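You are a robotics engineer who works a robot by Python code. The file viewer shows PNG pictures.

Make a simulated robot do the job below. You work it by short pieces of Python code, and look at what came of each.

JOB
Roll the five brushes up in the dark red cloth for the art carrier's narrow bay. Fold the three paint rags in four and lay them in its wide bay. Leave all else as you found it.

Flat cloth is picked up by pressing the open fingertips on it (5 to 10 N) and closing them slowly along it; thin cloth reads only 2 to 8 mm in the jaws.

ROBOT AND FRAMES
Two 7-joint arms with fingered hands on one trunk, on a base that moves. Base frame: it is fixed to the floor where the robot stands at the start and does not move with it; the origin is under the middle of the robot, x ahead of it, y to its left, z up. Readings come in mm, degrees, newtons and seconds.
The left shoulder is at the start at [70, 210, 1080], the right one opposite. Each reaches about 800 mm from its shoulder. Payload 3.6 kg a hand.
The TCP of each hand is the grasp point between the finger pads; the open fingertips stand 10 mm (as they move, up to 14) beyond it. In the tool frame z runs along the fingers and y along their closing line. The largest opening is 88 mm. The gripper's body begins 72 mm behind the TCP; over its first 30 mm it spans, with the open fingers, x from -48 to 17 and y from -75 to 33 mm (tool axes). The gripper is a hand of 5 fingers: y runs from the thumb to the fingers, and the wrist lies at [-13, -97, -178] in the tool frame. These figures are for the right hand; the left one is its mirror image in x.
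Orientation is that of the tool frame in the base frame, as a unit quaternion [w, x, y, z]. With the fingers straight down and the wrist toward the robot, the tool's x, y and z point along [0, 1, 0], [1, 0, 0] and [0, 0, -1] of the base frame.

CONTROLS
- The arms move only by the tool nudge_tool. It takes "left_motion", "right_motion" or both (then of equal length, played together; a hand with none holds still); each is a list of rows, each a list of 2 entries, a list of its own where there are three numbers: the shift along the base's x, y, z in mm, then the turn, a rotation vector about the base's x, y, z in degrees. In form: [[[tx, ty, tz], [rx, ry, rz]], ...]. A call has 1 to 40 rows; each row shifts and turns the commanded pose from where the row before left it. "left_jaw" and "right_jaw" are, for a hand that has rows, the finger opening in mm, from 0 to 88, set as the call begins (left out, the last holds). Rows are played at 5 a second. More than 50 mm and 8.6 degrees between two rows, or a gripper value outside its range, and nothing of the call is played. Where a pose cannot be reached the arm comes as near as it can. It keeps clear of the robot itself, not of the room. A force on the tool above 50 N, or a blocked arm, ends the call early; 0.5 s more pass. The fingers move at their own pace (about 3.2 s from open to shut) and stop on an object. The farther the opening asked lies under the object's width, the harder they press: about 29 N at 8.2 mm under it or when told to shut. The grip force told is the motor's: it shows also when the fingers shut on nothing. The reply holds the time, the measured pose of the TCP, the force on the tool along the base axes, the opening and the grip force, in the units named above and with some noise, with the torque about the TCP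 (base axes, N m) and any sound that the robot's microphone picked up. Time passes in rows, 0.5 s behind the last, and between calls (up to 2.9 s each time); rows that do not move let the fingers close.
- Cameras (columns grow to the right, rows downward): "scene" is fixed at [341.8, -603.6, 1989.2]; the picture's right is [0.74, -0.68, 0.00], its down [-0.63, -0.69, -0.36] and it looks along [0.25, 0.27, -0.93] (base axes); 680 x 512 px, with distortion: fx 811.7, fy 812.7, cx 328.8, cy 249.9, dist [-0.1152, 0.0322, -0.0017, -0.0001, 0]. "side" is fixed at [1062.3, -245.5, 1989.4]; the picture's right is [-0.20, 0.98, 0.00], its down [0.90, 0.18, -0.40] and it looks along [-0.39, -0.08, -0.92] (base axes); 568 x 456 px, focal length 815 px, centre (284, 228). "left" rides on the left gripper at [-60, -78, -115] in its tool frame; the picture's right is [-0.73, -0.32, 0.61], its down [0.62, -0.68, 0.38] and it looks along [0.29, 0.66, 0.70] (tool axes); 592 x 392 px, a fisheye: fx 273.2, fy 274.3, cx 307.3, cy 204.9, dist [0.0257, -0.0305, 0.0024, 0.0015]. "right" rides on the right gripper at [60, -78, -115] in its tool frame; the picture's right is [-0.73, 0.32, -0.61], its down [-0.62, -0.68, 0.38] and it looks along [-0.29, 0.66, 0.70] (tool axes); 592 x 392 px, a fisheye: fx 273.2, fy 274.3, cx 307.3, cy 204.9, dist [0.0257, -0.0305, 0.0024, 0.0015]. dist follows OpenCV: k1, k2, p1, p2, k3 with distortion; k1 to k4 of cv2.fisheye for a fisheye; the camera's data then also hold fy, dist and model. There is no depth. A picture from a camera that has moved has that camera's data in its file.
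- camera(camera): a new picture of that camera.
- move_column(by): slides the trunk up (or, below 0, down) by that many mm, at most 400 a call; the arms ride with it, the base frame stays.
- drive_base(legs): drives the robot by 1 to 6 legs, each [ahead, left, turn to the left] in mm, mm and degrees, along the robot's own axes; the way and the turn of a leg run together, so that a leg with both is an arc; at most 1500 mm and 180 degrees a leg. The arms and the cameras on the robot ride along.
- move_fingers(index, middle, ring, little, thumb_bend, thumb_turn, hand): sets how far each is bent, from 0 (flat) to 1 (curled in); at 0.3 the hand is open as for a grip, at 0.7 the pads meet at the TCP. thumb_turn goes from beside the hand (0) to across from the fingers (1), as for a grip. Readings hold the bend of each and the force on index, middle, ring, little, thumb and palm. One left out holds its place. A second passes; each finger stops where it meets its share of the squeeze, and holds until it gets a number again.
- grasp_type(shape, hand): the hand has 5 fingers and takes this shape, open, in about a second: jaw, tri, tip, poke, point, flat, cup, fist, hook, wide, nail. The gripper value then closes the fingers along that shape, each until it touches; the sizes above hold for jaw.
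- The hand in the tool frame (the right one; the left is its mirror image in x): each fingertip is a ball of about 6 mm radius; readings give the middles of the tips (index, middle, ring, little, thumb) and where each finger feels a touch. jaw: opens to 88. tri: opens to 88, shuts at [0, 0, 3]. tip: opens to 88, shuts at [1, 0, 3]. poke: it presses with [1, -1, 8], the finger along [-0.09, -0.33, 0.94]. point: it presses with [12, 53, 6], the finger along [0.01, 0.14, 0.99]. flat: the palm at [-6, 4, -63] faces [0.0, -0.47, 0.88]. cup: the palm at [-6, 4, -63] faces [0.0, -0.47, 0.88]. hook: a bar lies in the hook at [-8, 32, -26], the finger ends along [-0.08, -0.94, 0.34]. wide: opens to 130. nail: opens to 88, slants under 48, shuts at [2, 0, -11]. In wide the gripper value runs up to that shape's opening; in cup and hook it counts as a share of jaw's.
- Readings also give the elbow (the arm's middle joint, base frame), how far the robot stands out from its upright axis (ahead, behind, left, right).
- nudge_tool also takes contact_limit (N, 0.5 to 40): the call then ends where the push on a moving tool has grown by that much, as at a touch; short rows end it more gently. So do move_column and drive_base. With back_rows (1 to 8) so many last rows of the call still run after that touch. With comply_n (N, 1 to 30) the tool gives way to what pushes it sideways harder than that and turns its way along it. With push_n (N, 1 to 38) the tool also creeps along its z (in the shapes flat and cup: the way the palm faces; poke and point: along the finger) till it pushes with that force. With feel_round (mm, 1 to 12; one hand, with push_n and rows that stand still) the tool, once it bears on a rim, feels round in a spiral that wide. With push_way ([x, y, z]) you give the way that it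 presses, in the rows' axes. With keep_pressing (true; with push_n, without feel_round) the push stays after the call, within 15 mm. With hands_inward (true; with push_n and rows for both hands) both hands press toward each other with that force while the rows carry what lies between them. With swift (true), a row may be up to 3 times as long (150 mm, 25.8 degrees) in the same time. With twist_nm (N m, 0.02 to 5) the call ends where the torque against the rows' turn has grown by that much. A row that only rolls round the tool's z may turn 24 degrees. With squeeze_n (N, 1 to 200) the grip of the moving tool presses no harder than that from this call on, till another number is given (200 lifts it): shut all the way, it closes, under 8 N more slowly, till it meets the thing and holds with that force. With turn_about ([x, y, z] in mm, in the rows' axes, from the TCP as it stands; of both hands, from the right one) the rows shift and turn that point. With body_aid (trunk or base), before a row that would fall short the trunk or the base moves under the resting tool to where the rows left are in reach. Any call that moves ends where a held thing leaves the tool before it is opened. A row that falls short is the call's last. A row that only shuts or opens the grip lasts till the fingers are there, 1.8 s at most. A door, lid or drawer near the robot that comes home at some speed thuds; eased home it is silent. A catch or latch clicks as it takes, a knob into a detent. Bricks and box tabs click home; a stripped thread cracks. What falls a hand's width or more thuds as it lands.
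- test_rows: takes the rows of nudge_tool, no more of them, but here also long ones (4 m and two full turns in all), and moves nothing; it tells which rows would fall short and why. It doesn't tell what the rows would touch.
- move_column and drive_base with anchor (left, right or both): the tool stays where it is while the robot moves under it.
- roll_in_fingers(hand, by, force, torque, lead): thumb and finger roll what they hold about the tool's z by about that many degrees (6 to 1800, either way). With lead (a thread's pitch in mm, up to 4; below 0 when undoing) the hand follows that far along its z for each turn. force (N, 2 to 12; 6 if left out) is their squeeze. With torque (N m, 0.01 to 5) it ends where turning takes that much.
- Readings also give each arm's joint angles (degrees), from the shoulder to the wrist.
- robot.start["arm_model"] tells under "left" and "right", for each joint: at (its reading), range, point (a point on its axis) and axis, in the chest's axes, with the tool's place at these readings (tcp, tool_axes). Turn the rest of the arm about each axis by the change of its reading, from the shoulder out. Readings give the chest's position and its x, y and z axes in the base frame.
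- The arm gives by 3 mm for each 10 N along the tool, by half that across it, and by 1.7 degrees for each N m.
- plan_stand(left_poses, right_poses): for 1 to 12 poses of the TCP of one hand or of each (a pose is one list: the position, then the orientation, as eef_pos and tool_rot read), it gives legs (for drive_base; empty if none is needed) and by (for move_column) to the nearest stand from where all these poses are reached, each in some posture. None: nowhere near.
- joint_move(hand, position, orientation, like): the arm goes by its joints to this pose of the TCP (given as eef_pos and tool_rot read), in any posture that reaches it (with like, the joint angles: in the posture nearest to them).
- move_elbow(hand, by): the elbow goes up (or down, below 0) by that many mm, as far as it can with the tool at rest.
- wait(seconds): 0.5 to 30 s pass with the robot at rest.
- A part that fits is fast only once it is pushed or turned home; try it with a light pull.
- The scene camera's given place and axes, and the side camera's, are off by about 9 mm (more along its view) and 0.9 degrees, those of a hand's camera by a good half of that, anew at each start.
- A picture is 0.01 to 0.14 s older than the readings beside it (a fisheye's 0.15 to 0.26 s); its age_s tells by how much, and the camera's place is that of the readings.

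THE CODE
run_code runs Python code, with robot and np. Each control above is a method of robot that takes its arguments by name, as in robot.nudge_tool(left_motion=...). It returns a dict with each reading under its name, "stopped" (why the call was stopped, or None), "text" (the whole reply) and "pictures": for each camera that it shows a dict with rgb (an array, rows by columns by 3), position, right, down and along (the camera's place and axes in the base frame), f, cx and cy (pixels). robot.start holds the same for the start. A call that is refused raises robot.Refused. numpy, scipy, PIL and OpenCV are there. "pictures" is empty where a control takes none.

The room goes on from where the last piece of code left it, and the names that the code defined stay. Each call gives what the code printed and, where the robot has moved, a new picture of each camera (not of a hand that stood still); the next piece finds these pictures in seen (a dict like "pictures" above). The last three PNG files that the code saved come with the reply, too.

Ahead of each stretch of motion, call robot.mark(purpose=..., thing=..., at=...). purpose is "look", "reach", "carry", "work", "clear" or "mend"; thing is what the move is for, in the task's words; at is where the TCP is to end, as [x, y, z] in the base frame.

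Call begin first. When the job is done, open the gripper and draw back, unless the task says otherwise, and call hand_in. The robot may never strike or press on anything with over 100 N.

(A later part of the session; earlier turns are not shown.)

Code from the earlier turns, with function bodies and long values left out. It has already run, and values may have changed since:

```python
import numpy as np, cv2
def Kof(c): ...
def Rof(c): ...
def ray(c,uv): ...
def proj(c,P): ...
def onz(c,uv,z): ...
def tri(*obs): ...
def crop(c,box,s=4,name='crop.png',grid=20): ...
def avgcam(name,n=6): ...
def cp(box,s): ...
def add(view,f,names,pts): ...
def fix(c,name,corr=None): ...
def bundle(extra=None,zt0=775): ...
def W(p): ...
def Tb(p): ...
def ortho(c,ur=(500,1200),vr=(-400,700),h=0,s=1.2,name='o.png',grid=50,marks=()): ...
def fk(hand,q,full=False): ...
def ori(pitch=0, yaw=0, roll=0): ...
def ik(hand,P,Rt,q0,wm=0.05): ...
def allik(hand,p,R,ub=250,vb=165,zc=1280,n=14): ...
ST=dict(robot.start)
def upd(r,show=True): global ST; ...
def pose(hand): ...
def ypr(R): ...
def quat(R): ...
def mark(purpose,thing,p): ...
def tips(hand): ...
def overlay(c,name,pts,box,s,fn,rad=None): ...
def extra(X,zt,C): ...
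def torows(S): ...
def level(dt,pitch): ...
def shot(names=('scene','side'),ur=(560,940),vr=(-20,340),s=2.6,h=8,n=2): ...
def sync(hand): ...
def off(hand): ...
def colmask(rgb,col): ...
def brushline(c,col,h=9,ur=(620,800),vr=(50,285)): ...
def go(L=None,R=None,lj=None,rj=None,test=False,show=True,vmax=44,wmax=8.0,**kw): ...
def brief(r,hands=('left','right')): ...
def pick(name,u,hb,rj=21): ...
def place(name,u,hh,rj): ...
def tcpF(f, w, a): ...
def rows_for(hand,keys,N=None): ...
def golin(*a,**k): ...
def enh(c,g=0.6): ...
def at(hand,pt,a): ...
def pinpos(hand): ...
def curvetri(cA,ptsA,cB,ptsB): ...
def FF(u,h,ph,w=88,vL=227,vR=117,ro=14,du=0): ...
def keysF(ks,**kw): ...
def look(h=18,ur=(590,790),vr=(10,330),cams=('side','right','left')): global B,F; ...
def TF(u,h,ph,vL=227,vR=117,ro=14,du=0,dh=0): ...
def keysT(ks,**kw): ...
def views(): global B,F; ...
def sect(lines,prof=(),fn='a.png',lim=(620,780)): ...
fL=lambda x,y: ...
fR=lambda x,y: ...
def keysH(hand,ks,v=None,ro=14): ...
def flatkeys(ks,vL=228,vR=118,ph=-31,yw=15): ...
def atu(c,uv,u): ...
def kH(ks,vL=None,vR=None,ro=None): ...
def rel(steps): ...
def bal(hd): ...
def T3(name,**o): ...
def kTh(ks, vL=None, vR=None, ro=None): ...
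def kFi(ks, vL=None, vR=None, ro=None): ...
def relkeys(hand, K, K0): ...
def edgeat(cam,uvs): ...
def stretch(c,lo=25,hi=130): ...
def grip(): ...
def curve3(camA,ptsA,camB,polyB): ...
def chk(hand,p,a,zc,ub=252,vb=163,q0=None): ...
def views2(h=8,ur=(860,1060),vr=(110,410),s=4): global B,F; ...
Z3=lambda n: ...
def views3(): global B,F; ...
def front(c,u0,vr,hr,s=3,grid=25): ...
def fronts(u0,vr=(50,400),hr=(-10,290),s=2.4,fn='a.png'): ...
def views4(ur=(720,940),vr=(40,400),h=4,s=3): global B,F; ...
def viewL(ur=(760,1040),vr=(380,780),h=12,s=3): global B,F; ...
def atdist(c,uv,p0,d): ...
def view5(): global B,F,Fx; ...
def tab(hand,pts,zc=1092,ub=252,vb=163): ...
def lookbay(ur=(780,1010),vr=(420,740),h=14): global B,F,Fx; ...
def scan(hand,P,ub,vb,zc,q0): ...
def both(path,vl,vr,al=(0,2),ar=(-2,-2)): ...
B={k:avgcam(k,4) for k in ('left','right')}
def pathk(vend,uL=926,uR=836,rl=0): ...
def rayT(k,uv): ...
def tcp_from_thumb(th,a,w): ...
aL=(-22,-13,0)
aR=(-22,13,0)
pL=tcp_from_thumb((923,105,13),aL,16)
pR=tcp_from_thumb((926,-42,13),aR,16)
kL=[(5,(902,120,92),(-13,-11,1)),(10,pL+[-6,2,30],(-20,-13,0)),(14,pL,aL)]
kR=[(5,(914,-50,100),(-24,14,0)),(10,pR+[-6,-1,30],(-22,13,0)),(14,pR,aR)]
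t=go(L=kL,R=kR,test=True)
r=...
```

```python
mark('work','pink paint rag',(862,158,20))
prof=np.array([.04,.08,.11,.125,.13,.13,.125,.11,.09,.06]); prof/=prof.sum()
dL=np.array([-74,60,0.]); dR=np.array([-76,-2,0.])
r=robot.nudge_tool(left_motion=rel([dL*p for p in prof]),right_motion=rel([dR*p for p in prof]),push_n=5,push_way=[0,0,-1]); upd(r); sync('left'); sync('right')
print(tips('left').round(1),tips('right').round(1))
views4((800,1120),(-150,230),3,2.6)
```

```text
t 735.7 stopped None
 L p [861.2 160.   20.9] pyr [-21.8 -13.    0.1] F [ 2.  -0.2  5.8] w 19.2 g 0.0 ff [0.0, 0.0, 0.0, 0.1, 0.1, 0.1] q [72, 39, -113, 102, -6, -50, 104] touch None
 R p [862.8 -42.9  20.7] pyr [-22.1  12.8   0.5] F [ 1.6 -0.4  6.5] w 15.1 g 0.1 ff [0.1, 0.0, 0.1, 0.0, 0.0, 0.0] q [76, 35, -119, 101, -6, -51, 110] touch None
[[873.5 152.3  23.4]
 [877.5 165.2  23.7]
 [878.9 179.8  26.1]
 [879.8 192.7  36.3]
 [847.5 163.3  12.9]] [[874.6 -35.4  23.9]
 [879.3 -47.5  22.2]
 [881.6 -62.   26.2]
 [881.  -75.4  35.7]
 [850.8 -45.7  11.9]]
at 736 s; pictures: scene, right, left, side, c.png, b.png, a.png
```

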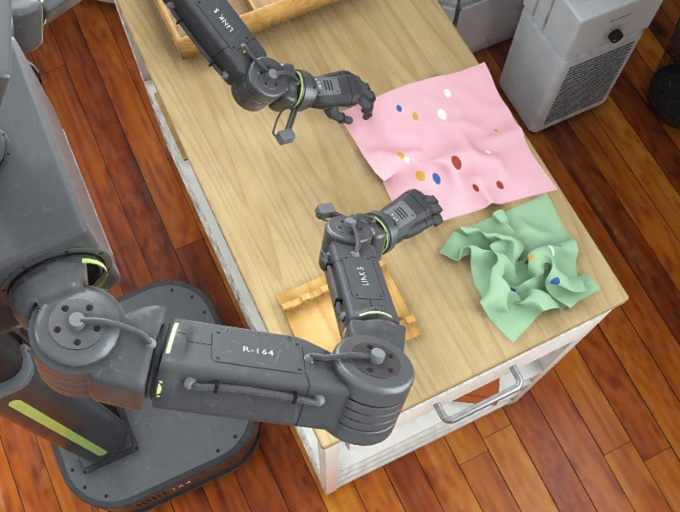

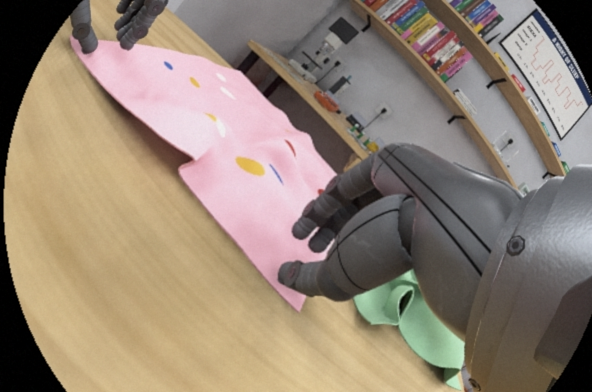

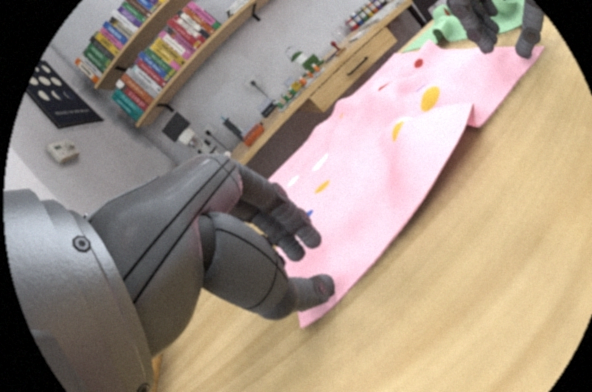

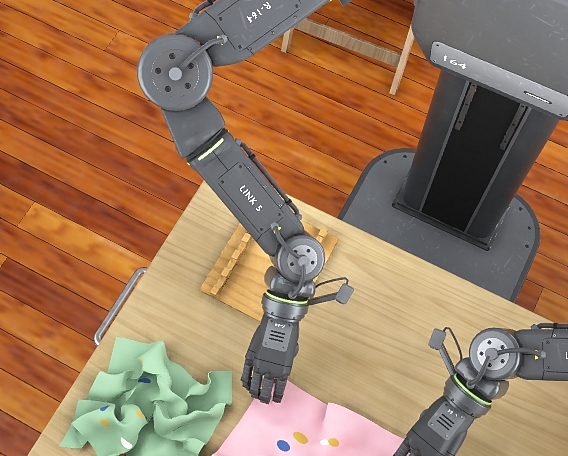

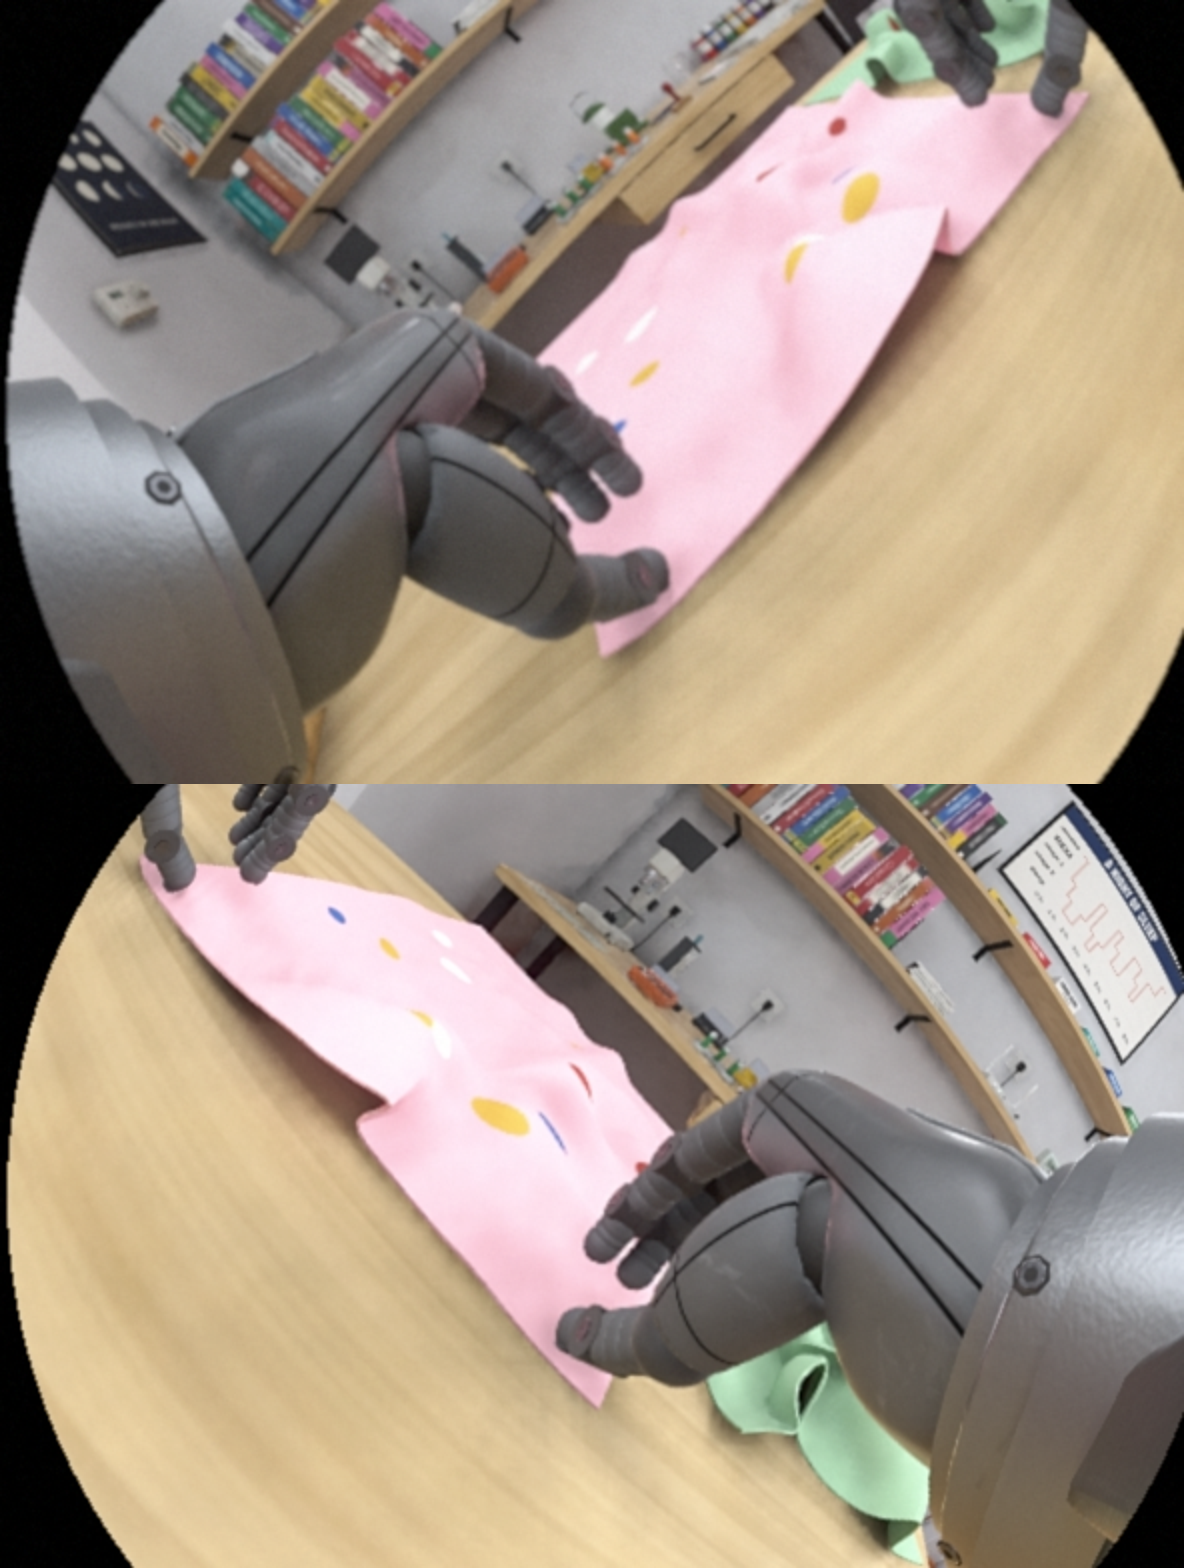

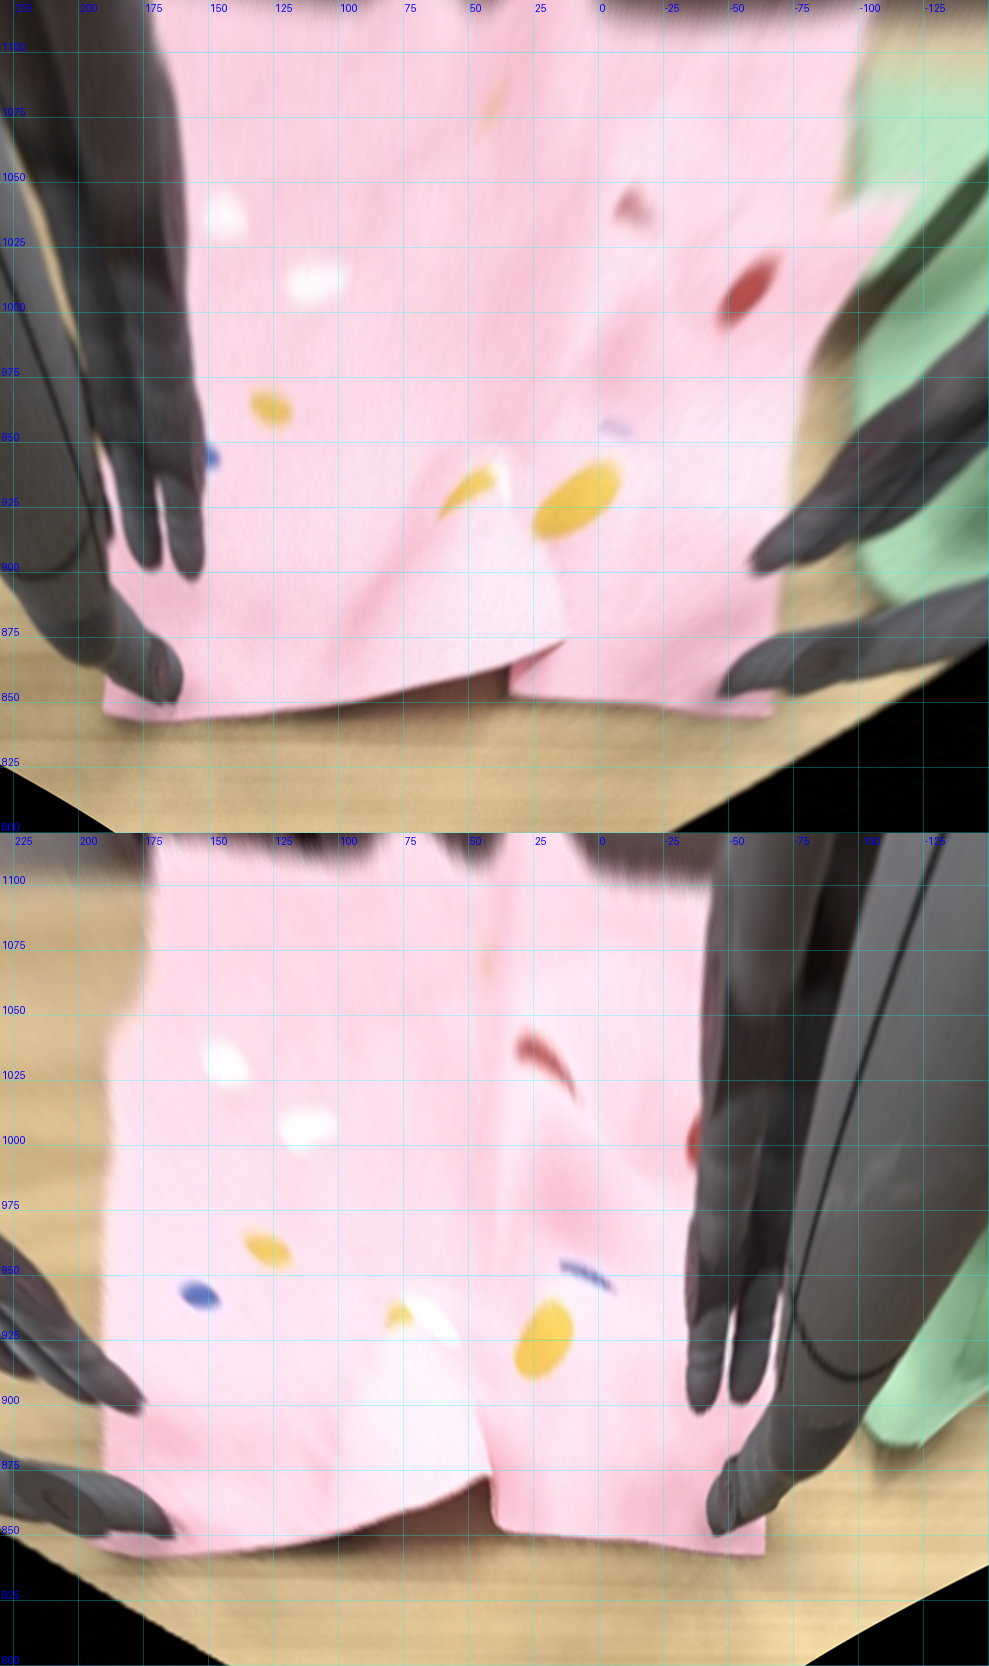

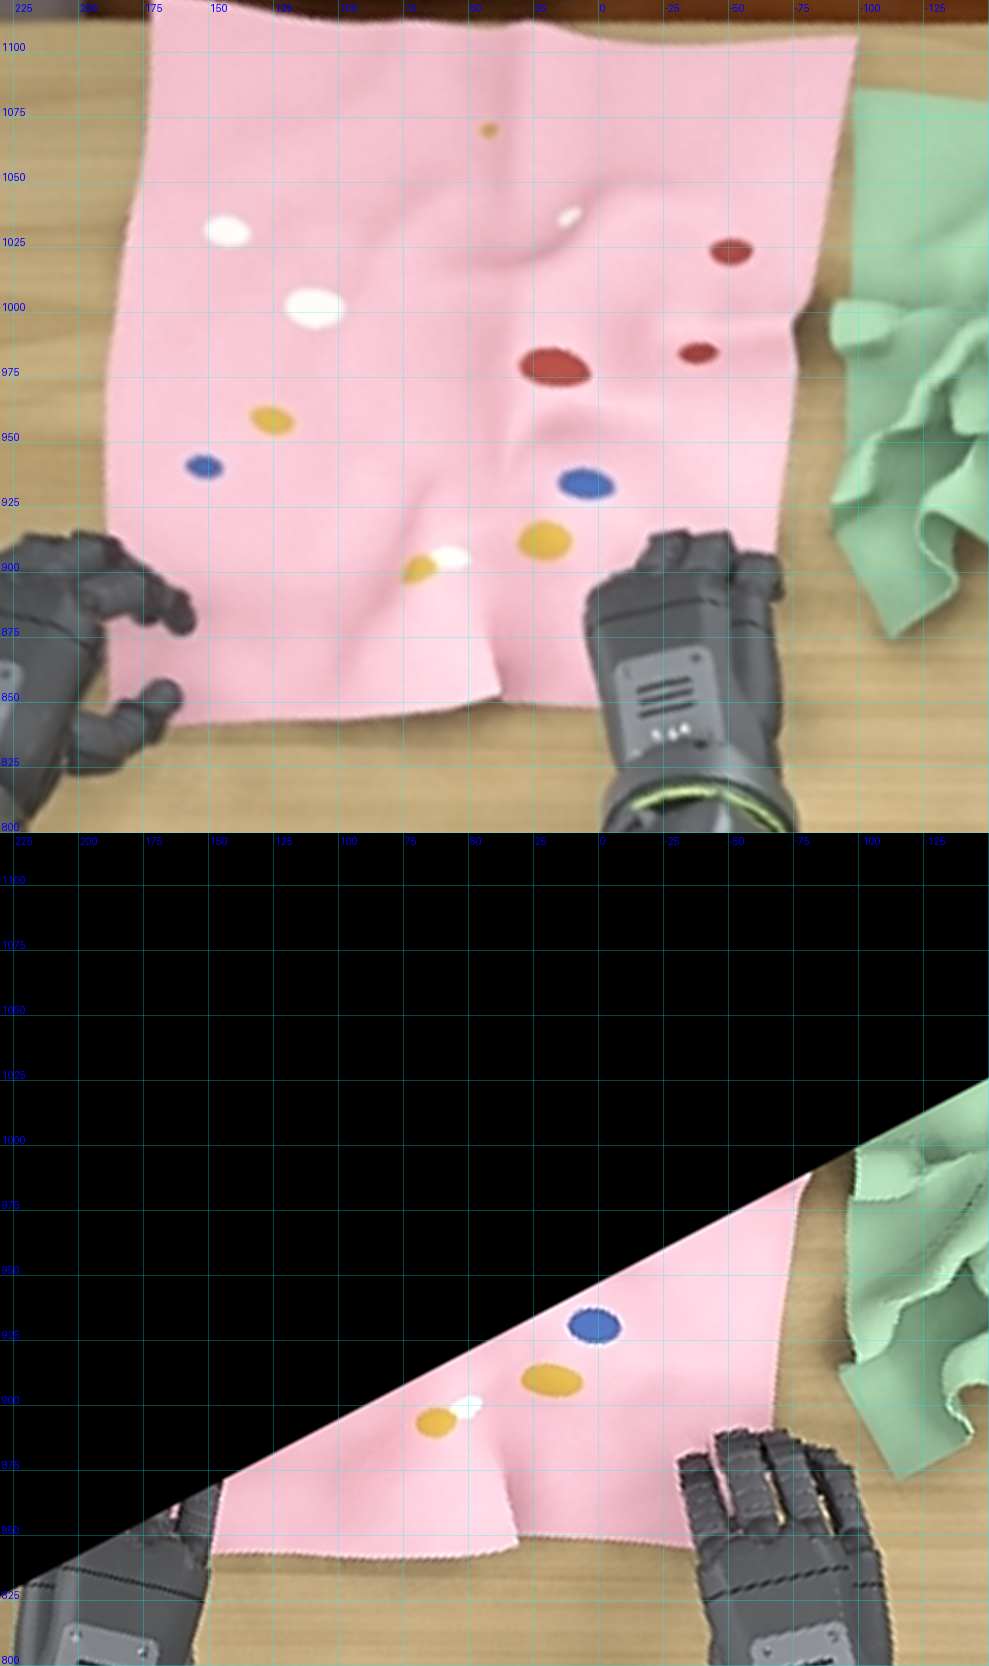

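```python
mark('reach','pink paint rag',(879,167,24))
kL=[(2,(863,161,31),(-20,-12,0)),(5,(872,165,35),(-9,-7,0)),(8,(879,168,25),(0,-3,0))]
kR=[(2,(865,-43,31),(-20,12,0)),(5,(875,-43,35),(-9,7,0)),(8,(882,-43,25),(0,3,0))]
t=go(L=kL,R=kR,test=True)
if 'every row' in t['text']:
    r=go(L=kL,R=kR,lj=56,rj=56)
print(tips('left').round(1),tips('right').round(1))
views4((800,1000),(-120,240),3,3)
```

```text
8 every row is in reach
left fingertips at the last pose, as now bent (base frame): [[901.0, -111.0, 819.0], [905.0, -98.0, 819.0], [910.0, -84.0, 822.0], [917.0, -73.0, 832.0], [874.0, -96.0, 820.0]]
right fingertips at the last pose, as now bent (base frame): [[844.0, -302.0, 818.0], [840.0, -315.0, 817.0], [838.0, -329.0, 821.0], [836.0, -342.0, 831.0], [814.0, -300.0, 818.0]]
t 738.3 stopped None
 L p [878.8 168.1  25.7] pyr [-0.3 -3.2  0.2] F [0.6 0.2 2. ] w 57.4 g 0.1 ff [0.1, 0.1, 0.0, 0.0, 0.0, 0.0] q [84, 31, -116, 92, 39, -50, 86] touch None
 R p [881.4 -42.6  25.7] pyr [ 0.1  3.1 -0.2] F [ 0.1 -0.6 -0.4] w 58.8 g 0.2 ff [0.0, 0.1, 0.1, 0.1, 0.0, 0.1] q [88, 26, -122, 90, 42, -48, 91] touch None
[[912.3 161.6  23. ]
 [913.5 175.2  23.3]
 [914.  189.4  26.3]
 [916.3 201.6  35.6]
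 [843.9 169.7  22.3]] [[915.2 -35.5  21.9]
 [916.1 -51.   21.6]
 [916.1 -63.6  26.3]
 [917.8 -75.6  36.2]
 [846.1 -44.3  23. ]]
at 738 s; pictures: scene, right, left, side, c.png, b.png, a.png
```

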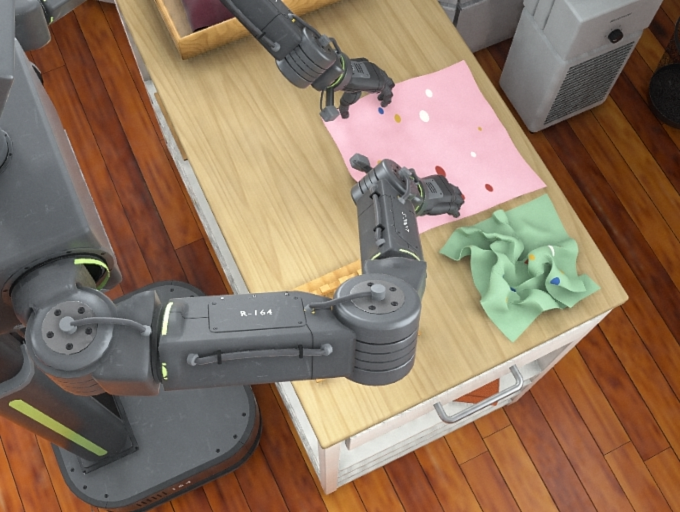

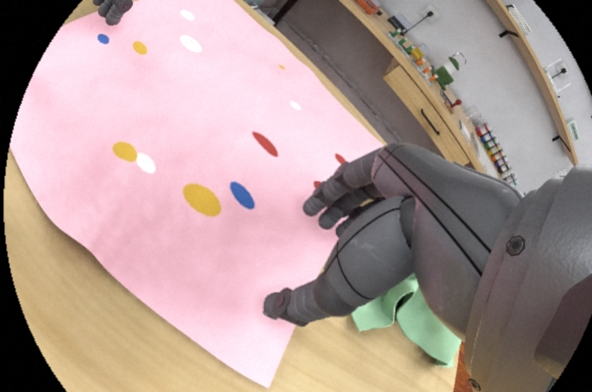

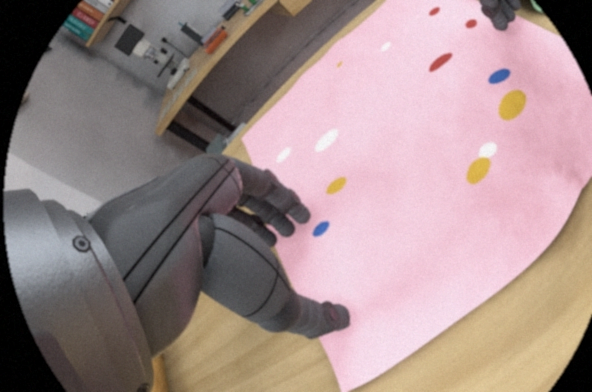

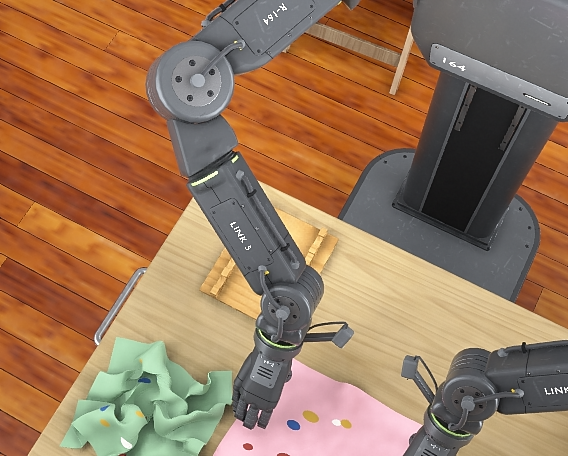

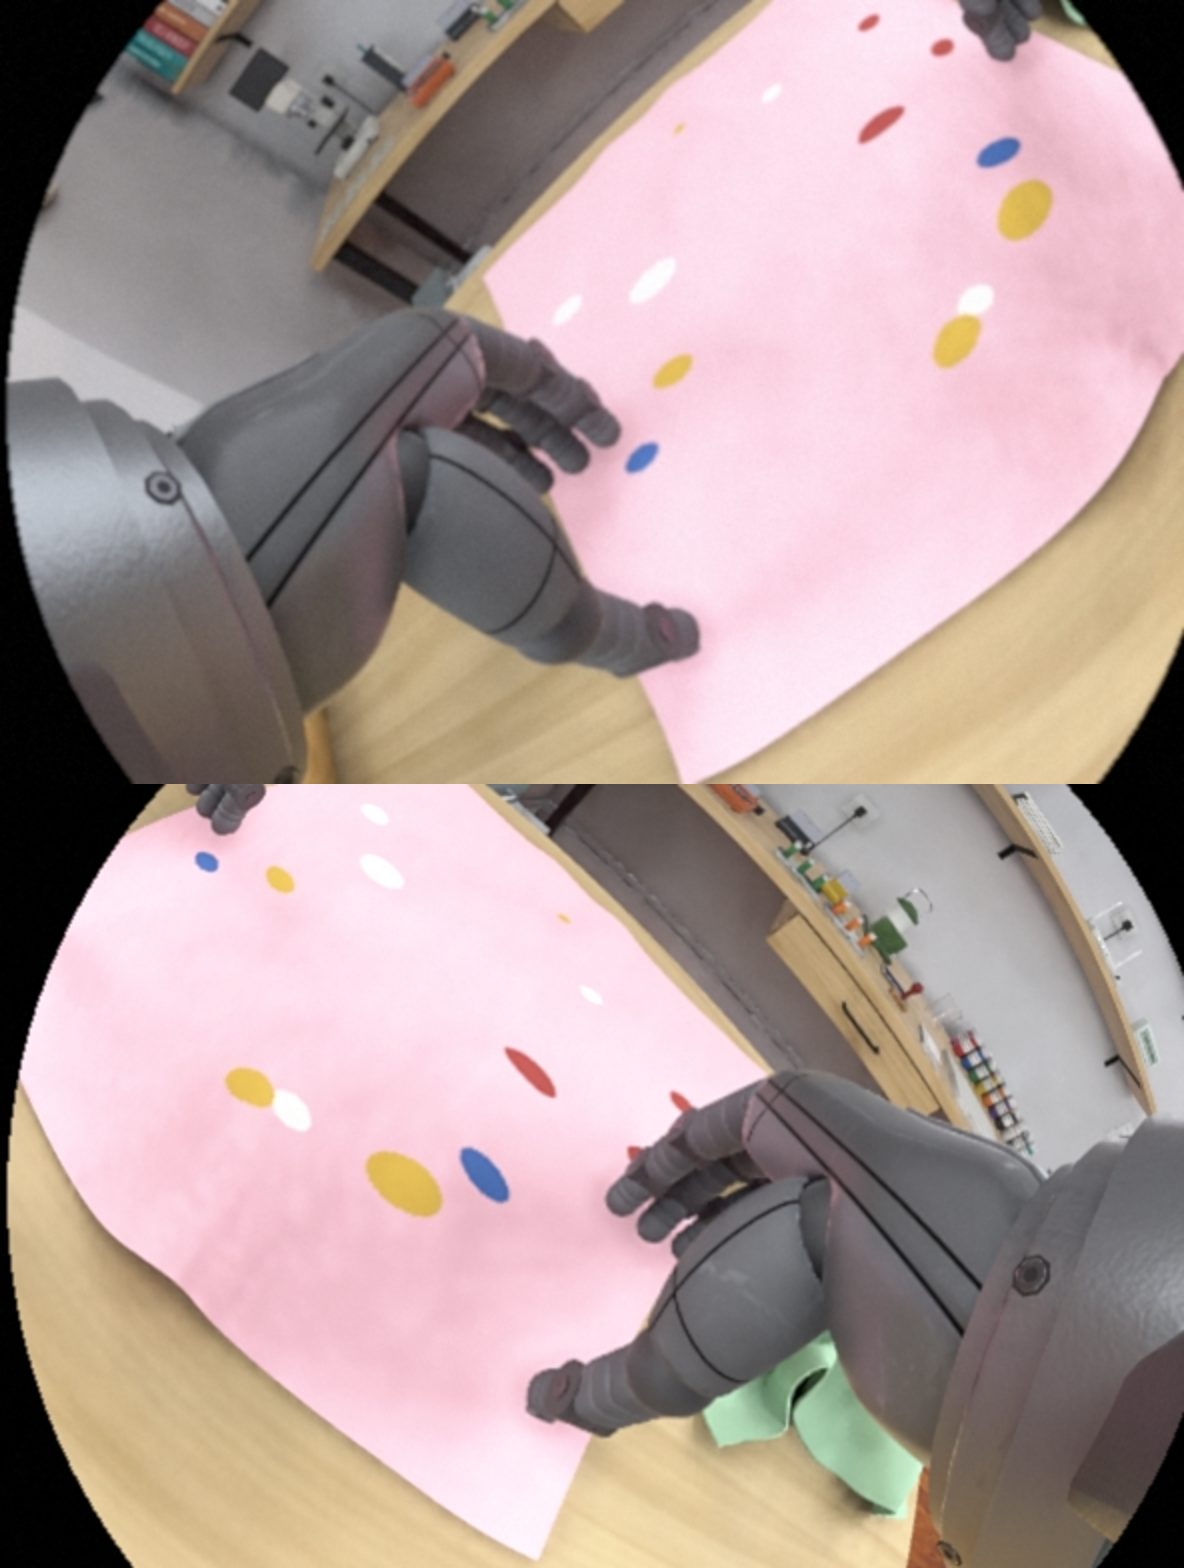

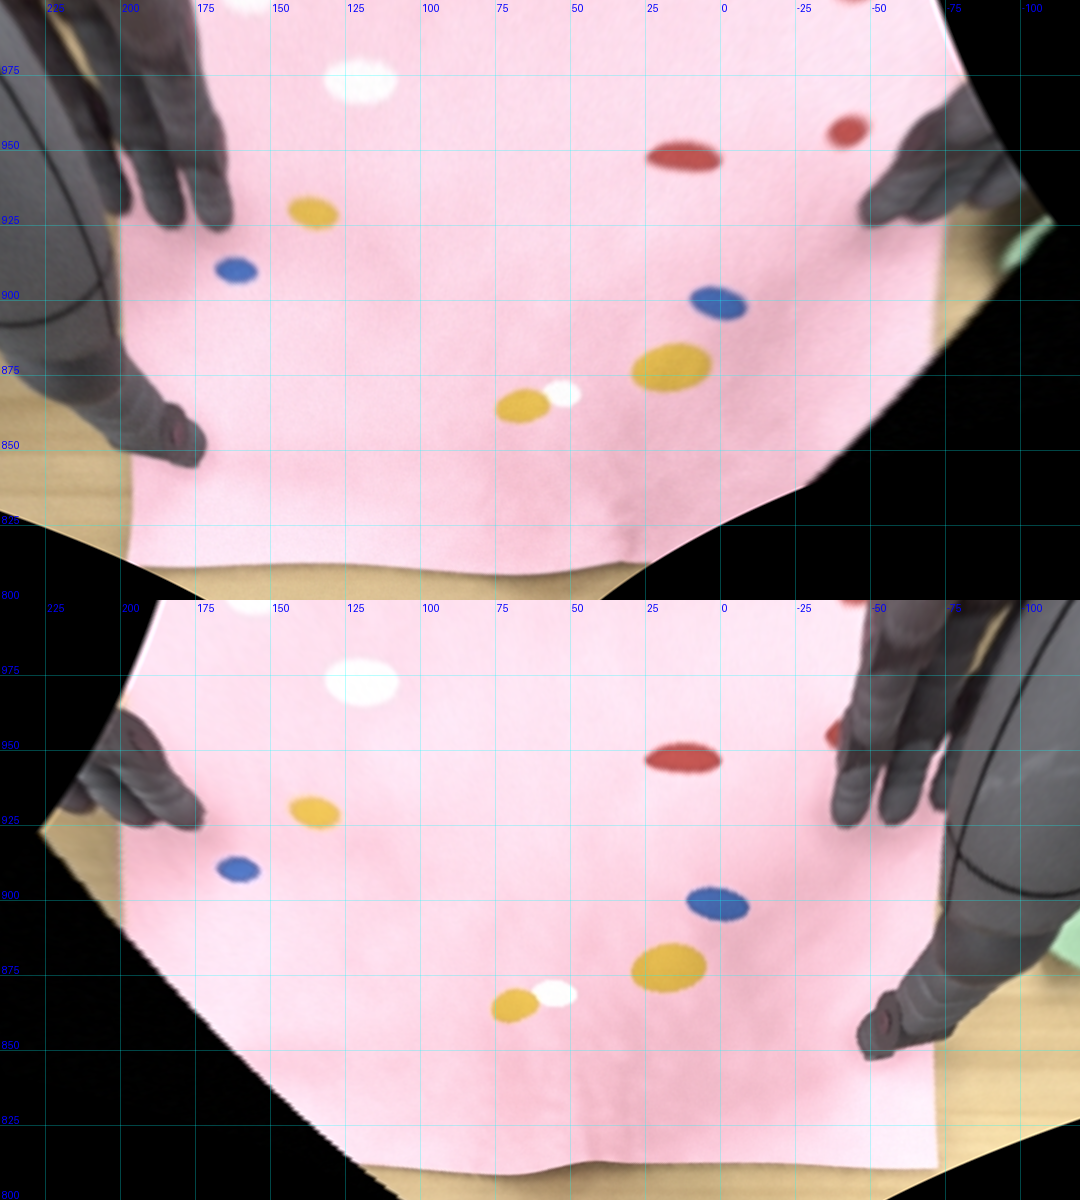

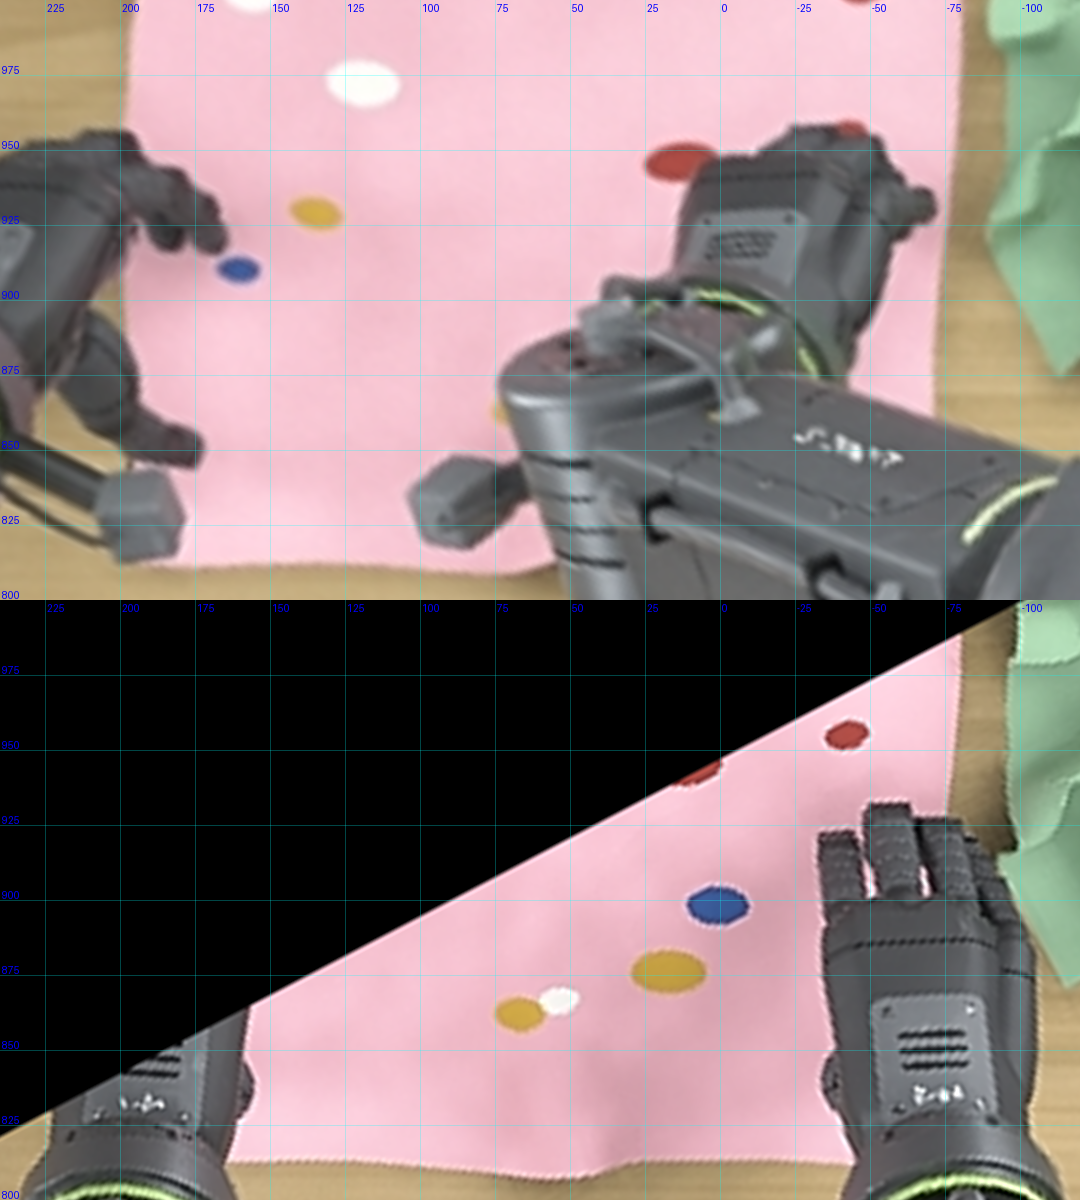

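```python
mark('reach','pink paint rag',(849,174,15))
kL=[(3,(858,172,25),(0,-1,0)),(6,(849,174,19.5),(0,0,0))]
kR=[(3,(859,-47,25),(0,1,0)),(6,(849,-49,19.5),(0,0,0))]
r=go(L=kL,R=kR,show=False)
dn=rel([(0,0,-1.5)]*2)+Z3(3)
r=robot.nudge_tool(left_motion=dn,right_motion=dn,push_n=6,push_way=[0,0,-1]); upd(r); sync('left'); sync('right')
print(tips('left').round(1),tips('right').round(1))
views4((790,960),(-120,240),3,3)
```

```text
t 741.7 stopped None
 L p [849.2 174.   15. ] pyr [-0.3 -0.2  0. ] F [ 1.1 -1.   4.4] w 57.4 g 0.0 ff [0.1, 0.0, 0.0, 0.0, 0.0, 0.0] q [82, 34, -116, 98, 34, -55, 93] touch None
 R p [848.7 -48.4  14.7] pyr [-0.2  0.1 -0.1] F [1.8 0.  5.7] w 39.1 g 1.8 ff [0.0, 0.1, 0.0, 0.0, 0.1, 0.0] q [86, 29, -122, 97, 36, -54, 98] touch None
[[883.  169.3  12.3]
 [883.5 182.9  12.6]
 [883.3 197.1  15.5]
 [884.8 209.5  24.8]
 [814.3 173.7  11.6]] [[874.5 -43.5  11.2]
 [874.4 -58.3  11.9]
 [869.7 -70.7  13.9]
 [871.2 -84.3  24.7]
 [824.9 -48.8  12.3]]
at 742 s; pictures: scene, right, left, side, c.png, b.png, a.png
```

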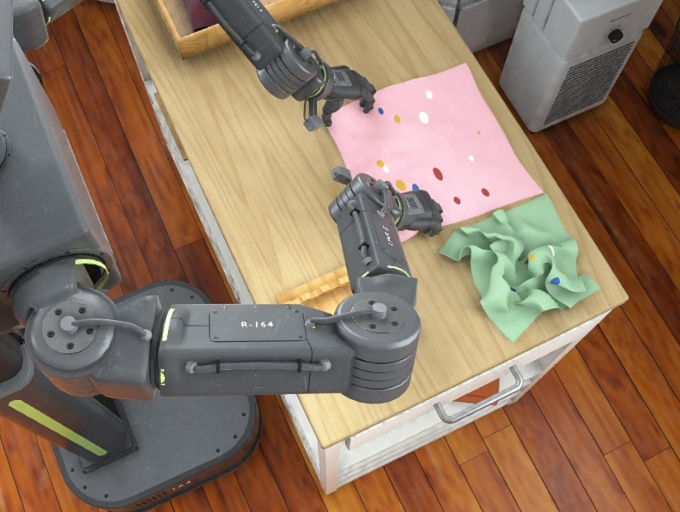

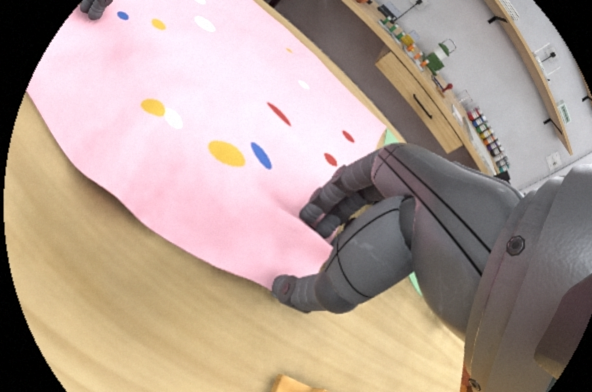

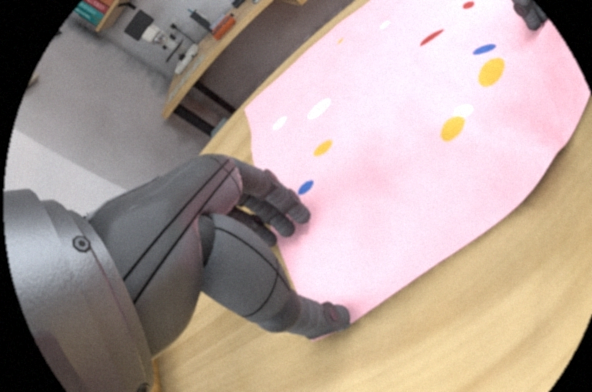

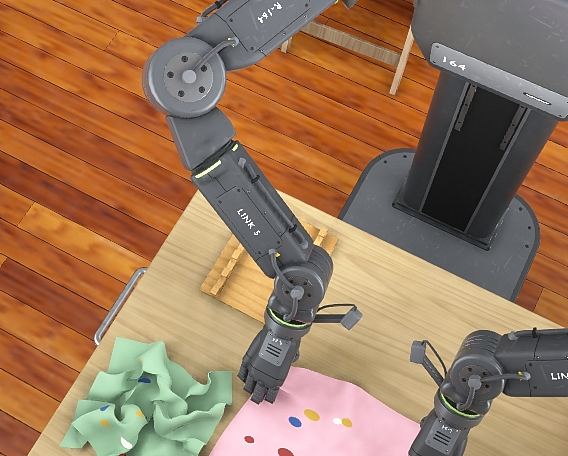

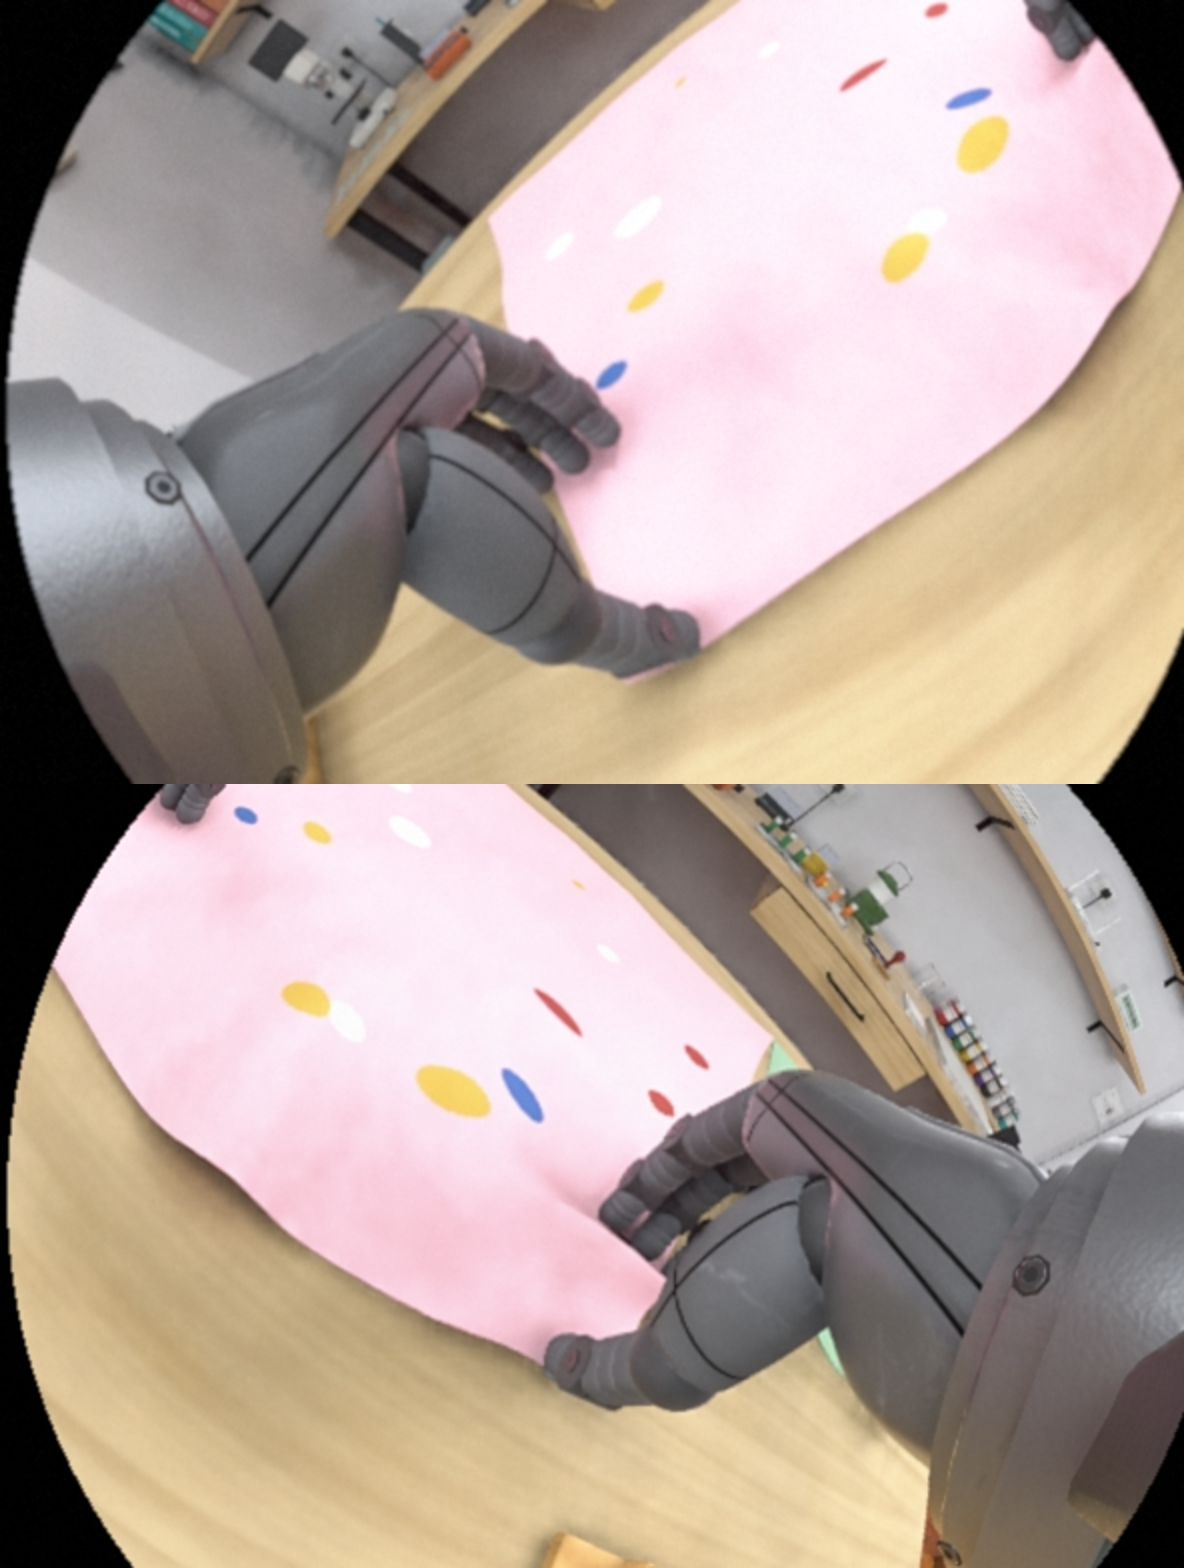

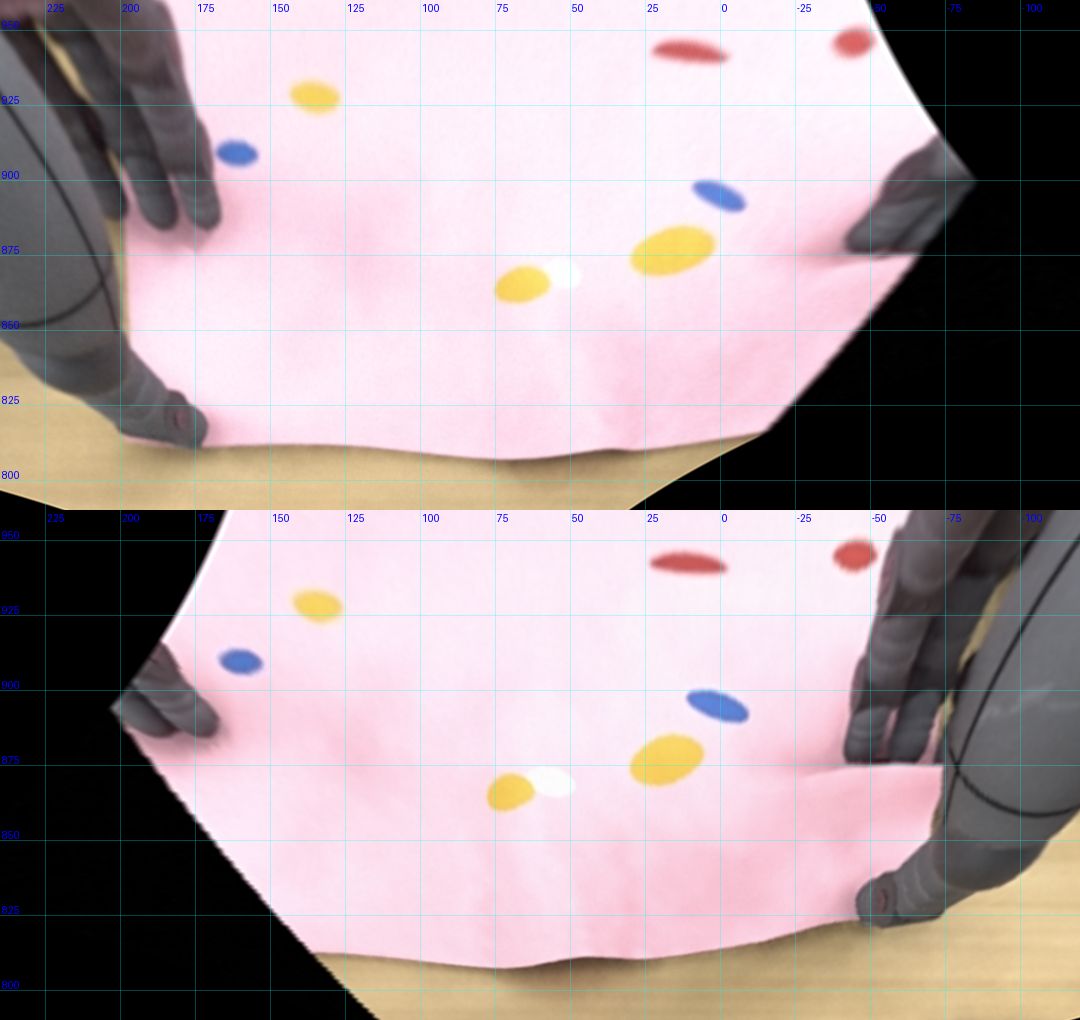

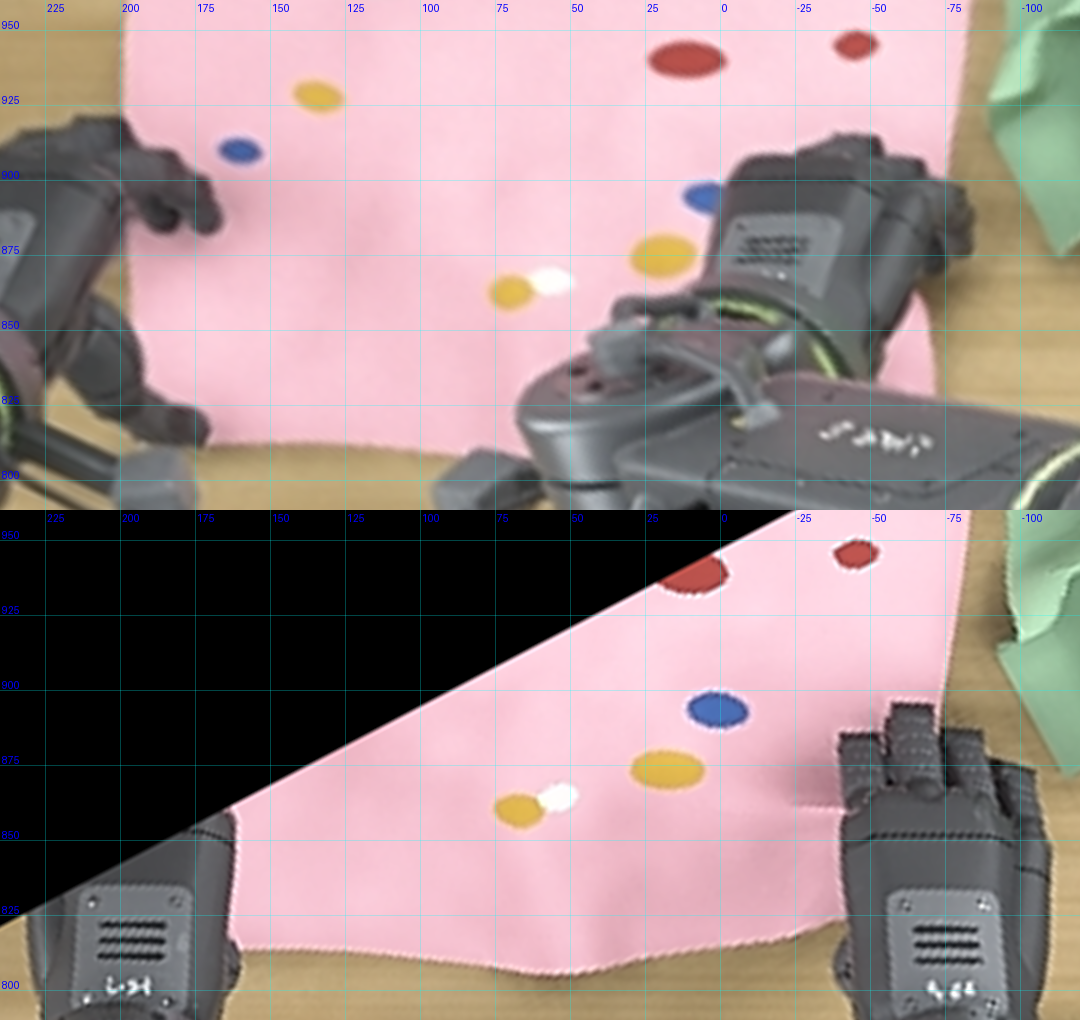

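```python
mark('work','pink paint rag',(849,174,15))
r=robot.nudge_tool(left_motion=Z3(8),right_motion=Z3(8),left_jaw=19,right_jaw=19,push_n=6,push_way=[0,0,-1]); upd(r); sync('left'); sync('right')
print(tips('left').round(1),tips('right').round(1))
views3()
```

```text
t 744.6 stopped None
 L p [849.7 173.9  14.5] pyr [-0.4 -0.2  0.1] F [ 0.4 -0.3  6.1] w 7.7 g 0.6 ff [0.0, 0.1, 0.0, 0.0, 0.0, 0.0] q [81, 34, -115, 98, 34, -55, 93] touch None
 R p [848.9 -48.7  14.3] pyr [-0.   0.1 -0.2] F [ 1.  -0.7  4.9] w 9.4 g 0.6 ff [0.0, 0.0, 0.0, 0.0, 0.1, 0.1] q [86, 29, -121, 97, 36, -54, 98] touch None
[[857.9 168.6  11.2]
 [858.8 183.1  11. ]
 [854.7 197.2  12.9]
 [855.4 210.6  24.6]
 [842.  172.9  12.5]] [[856.6 -43.6  11.5]
 [858.  -58.   11.3]
 [852.9 -71.2  13.4]
 [856.1 -84.6  24.7]
 [839.9 -49.1  11.8]]
at 745 s; pictures: scene, right, left, side, c.png, a.png
```

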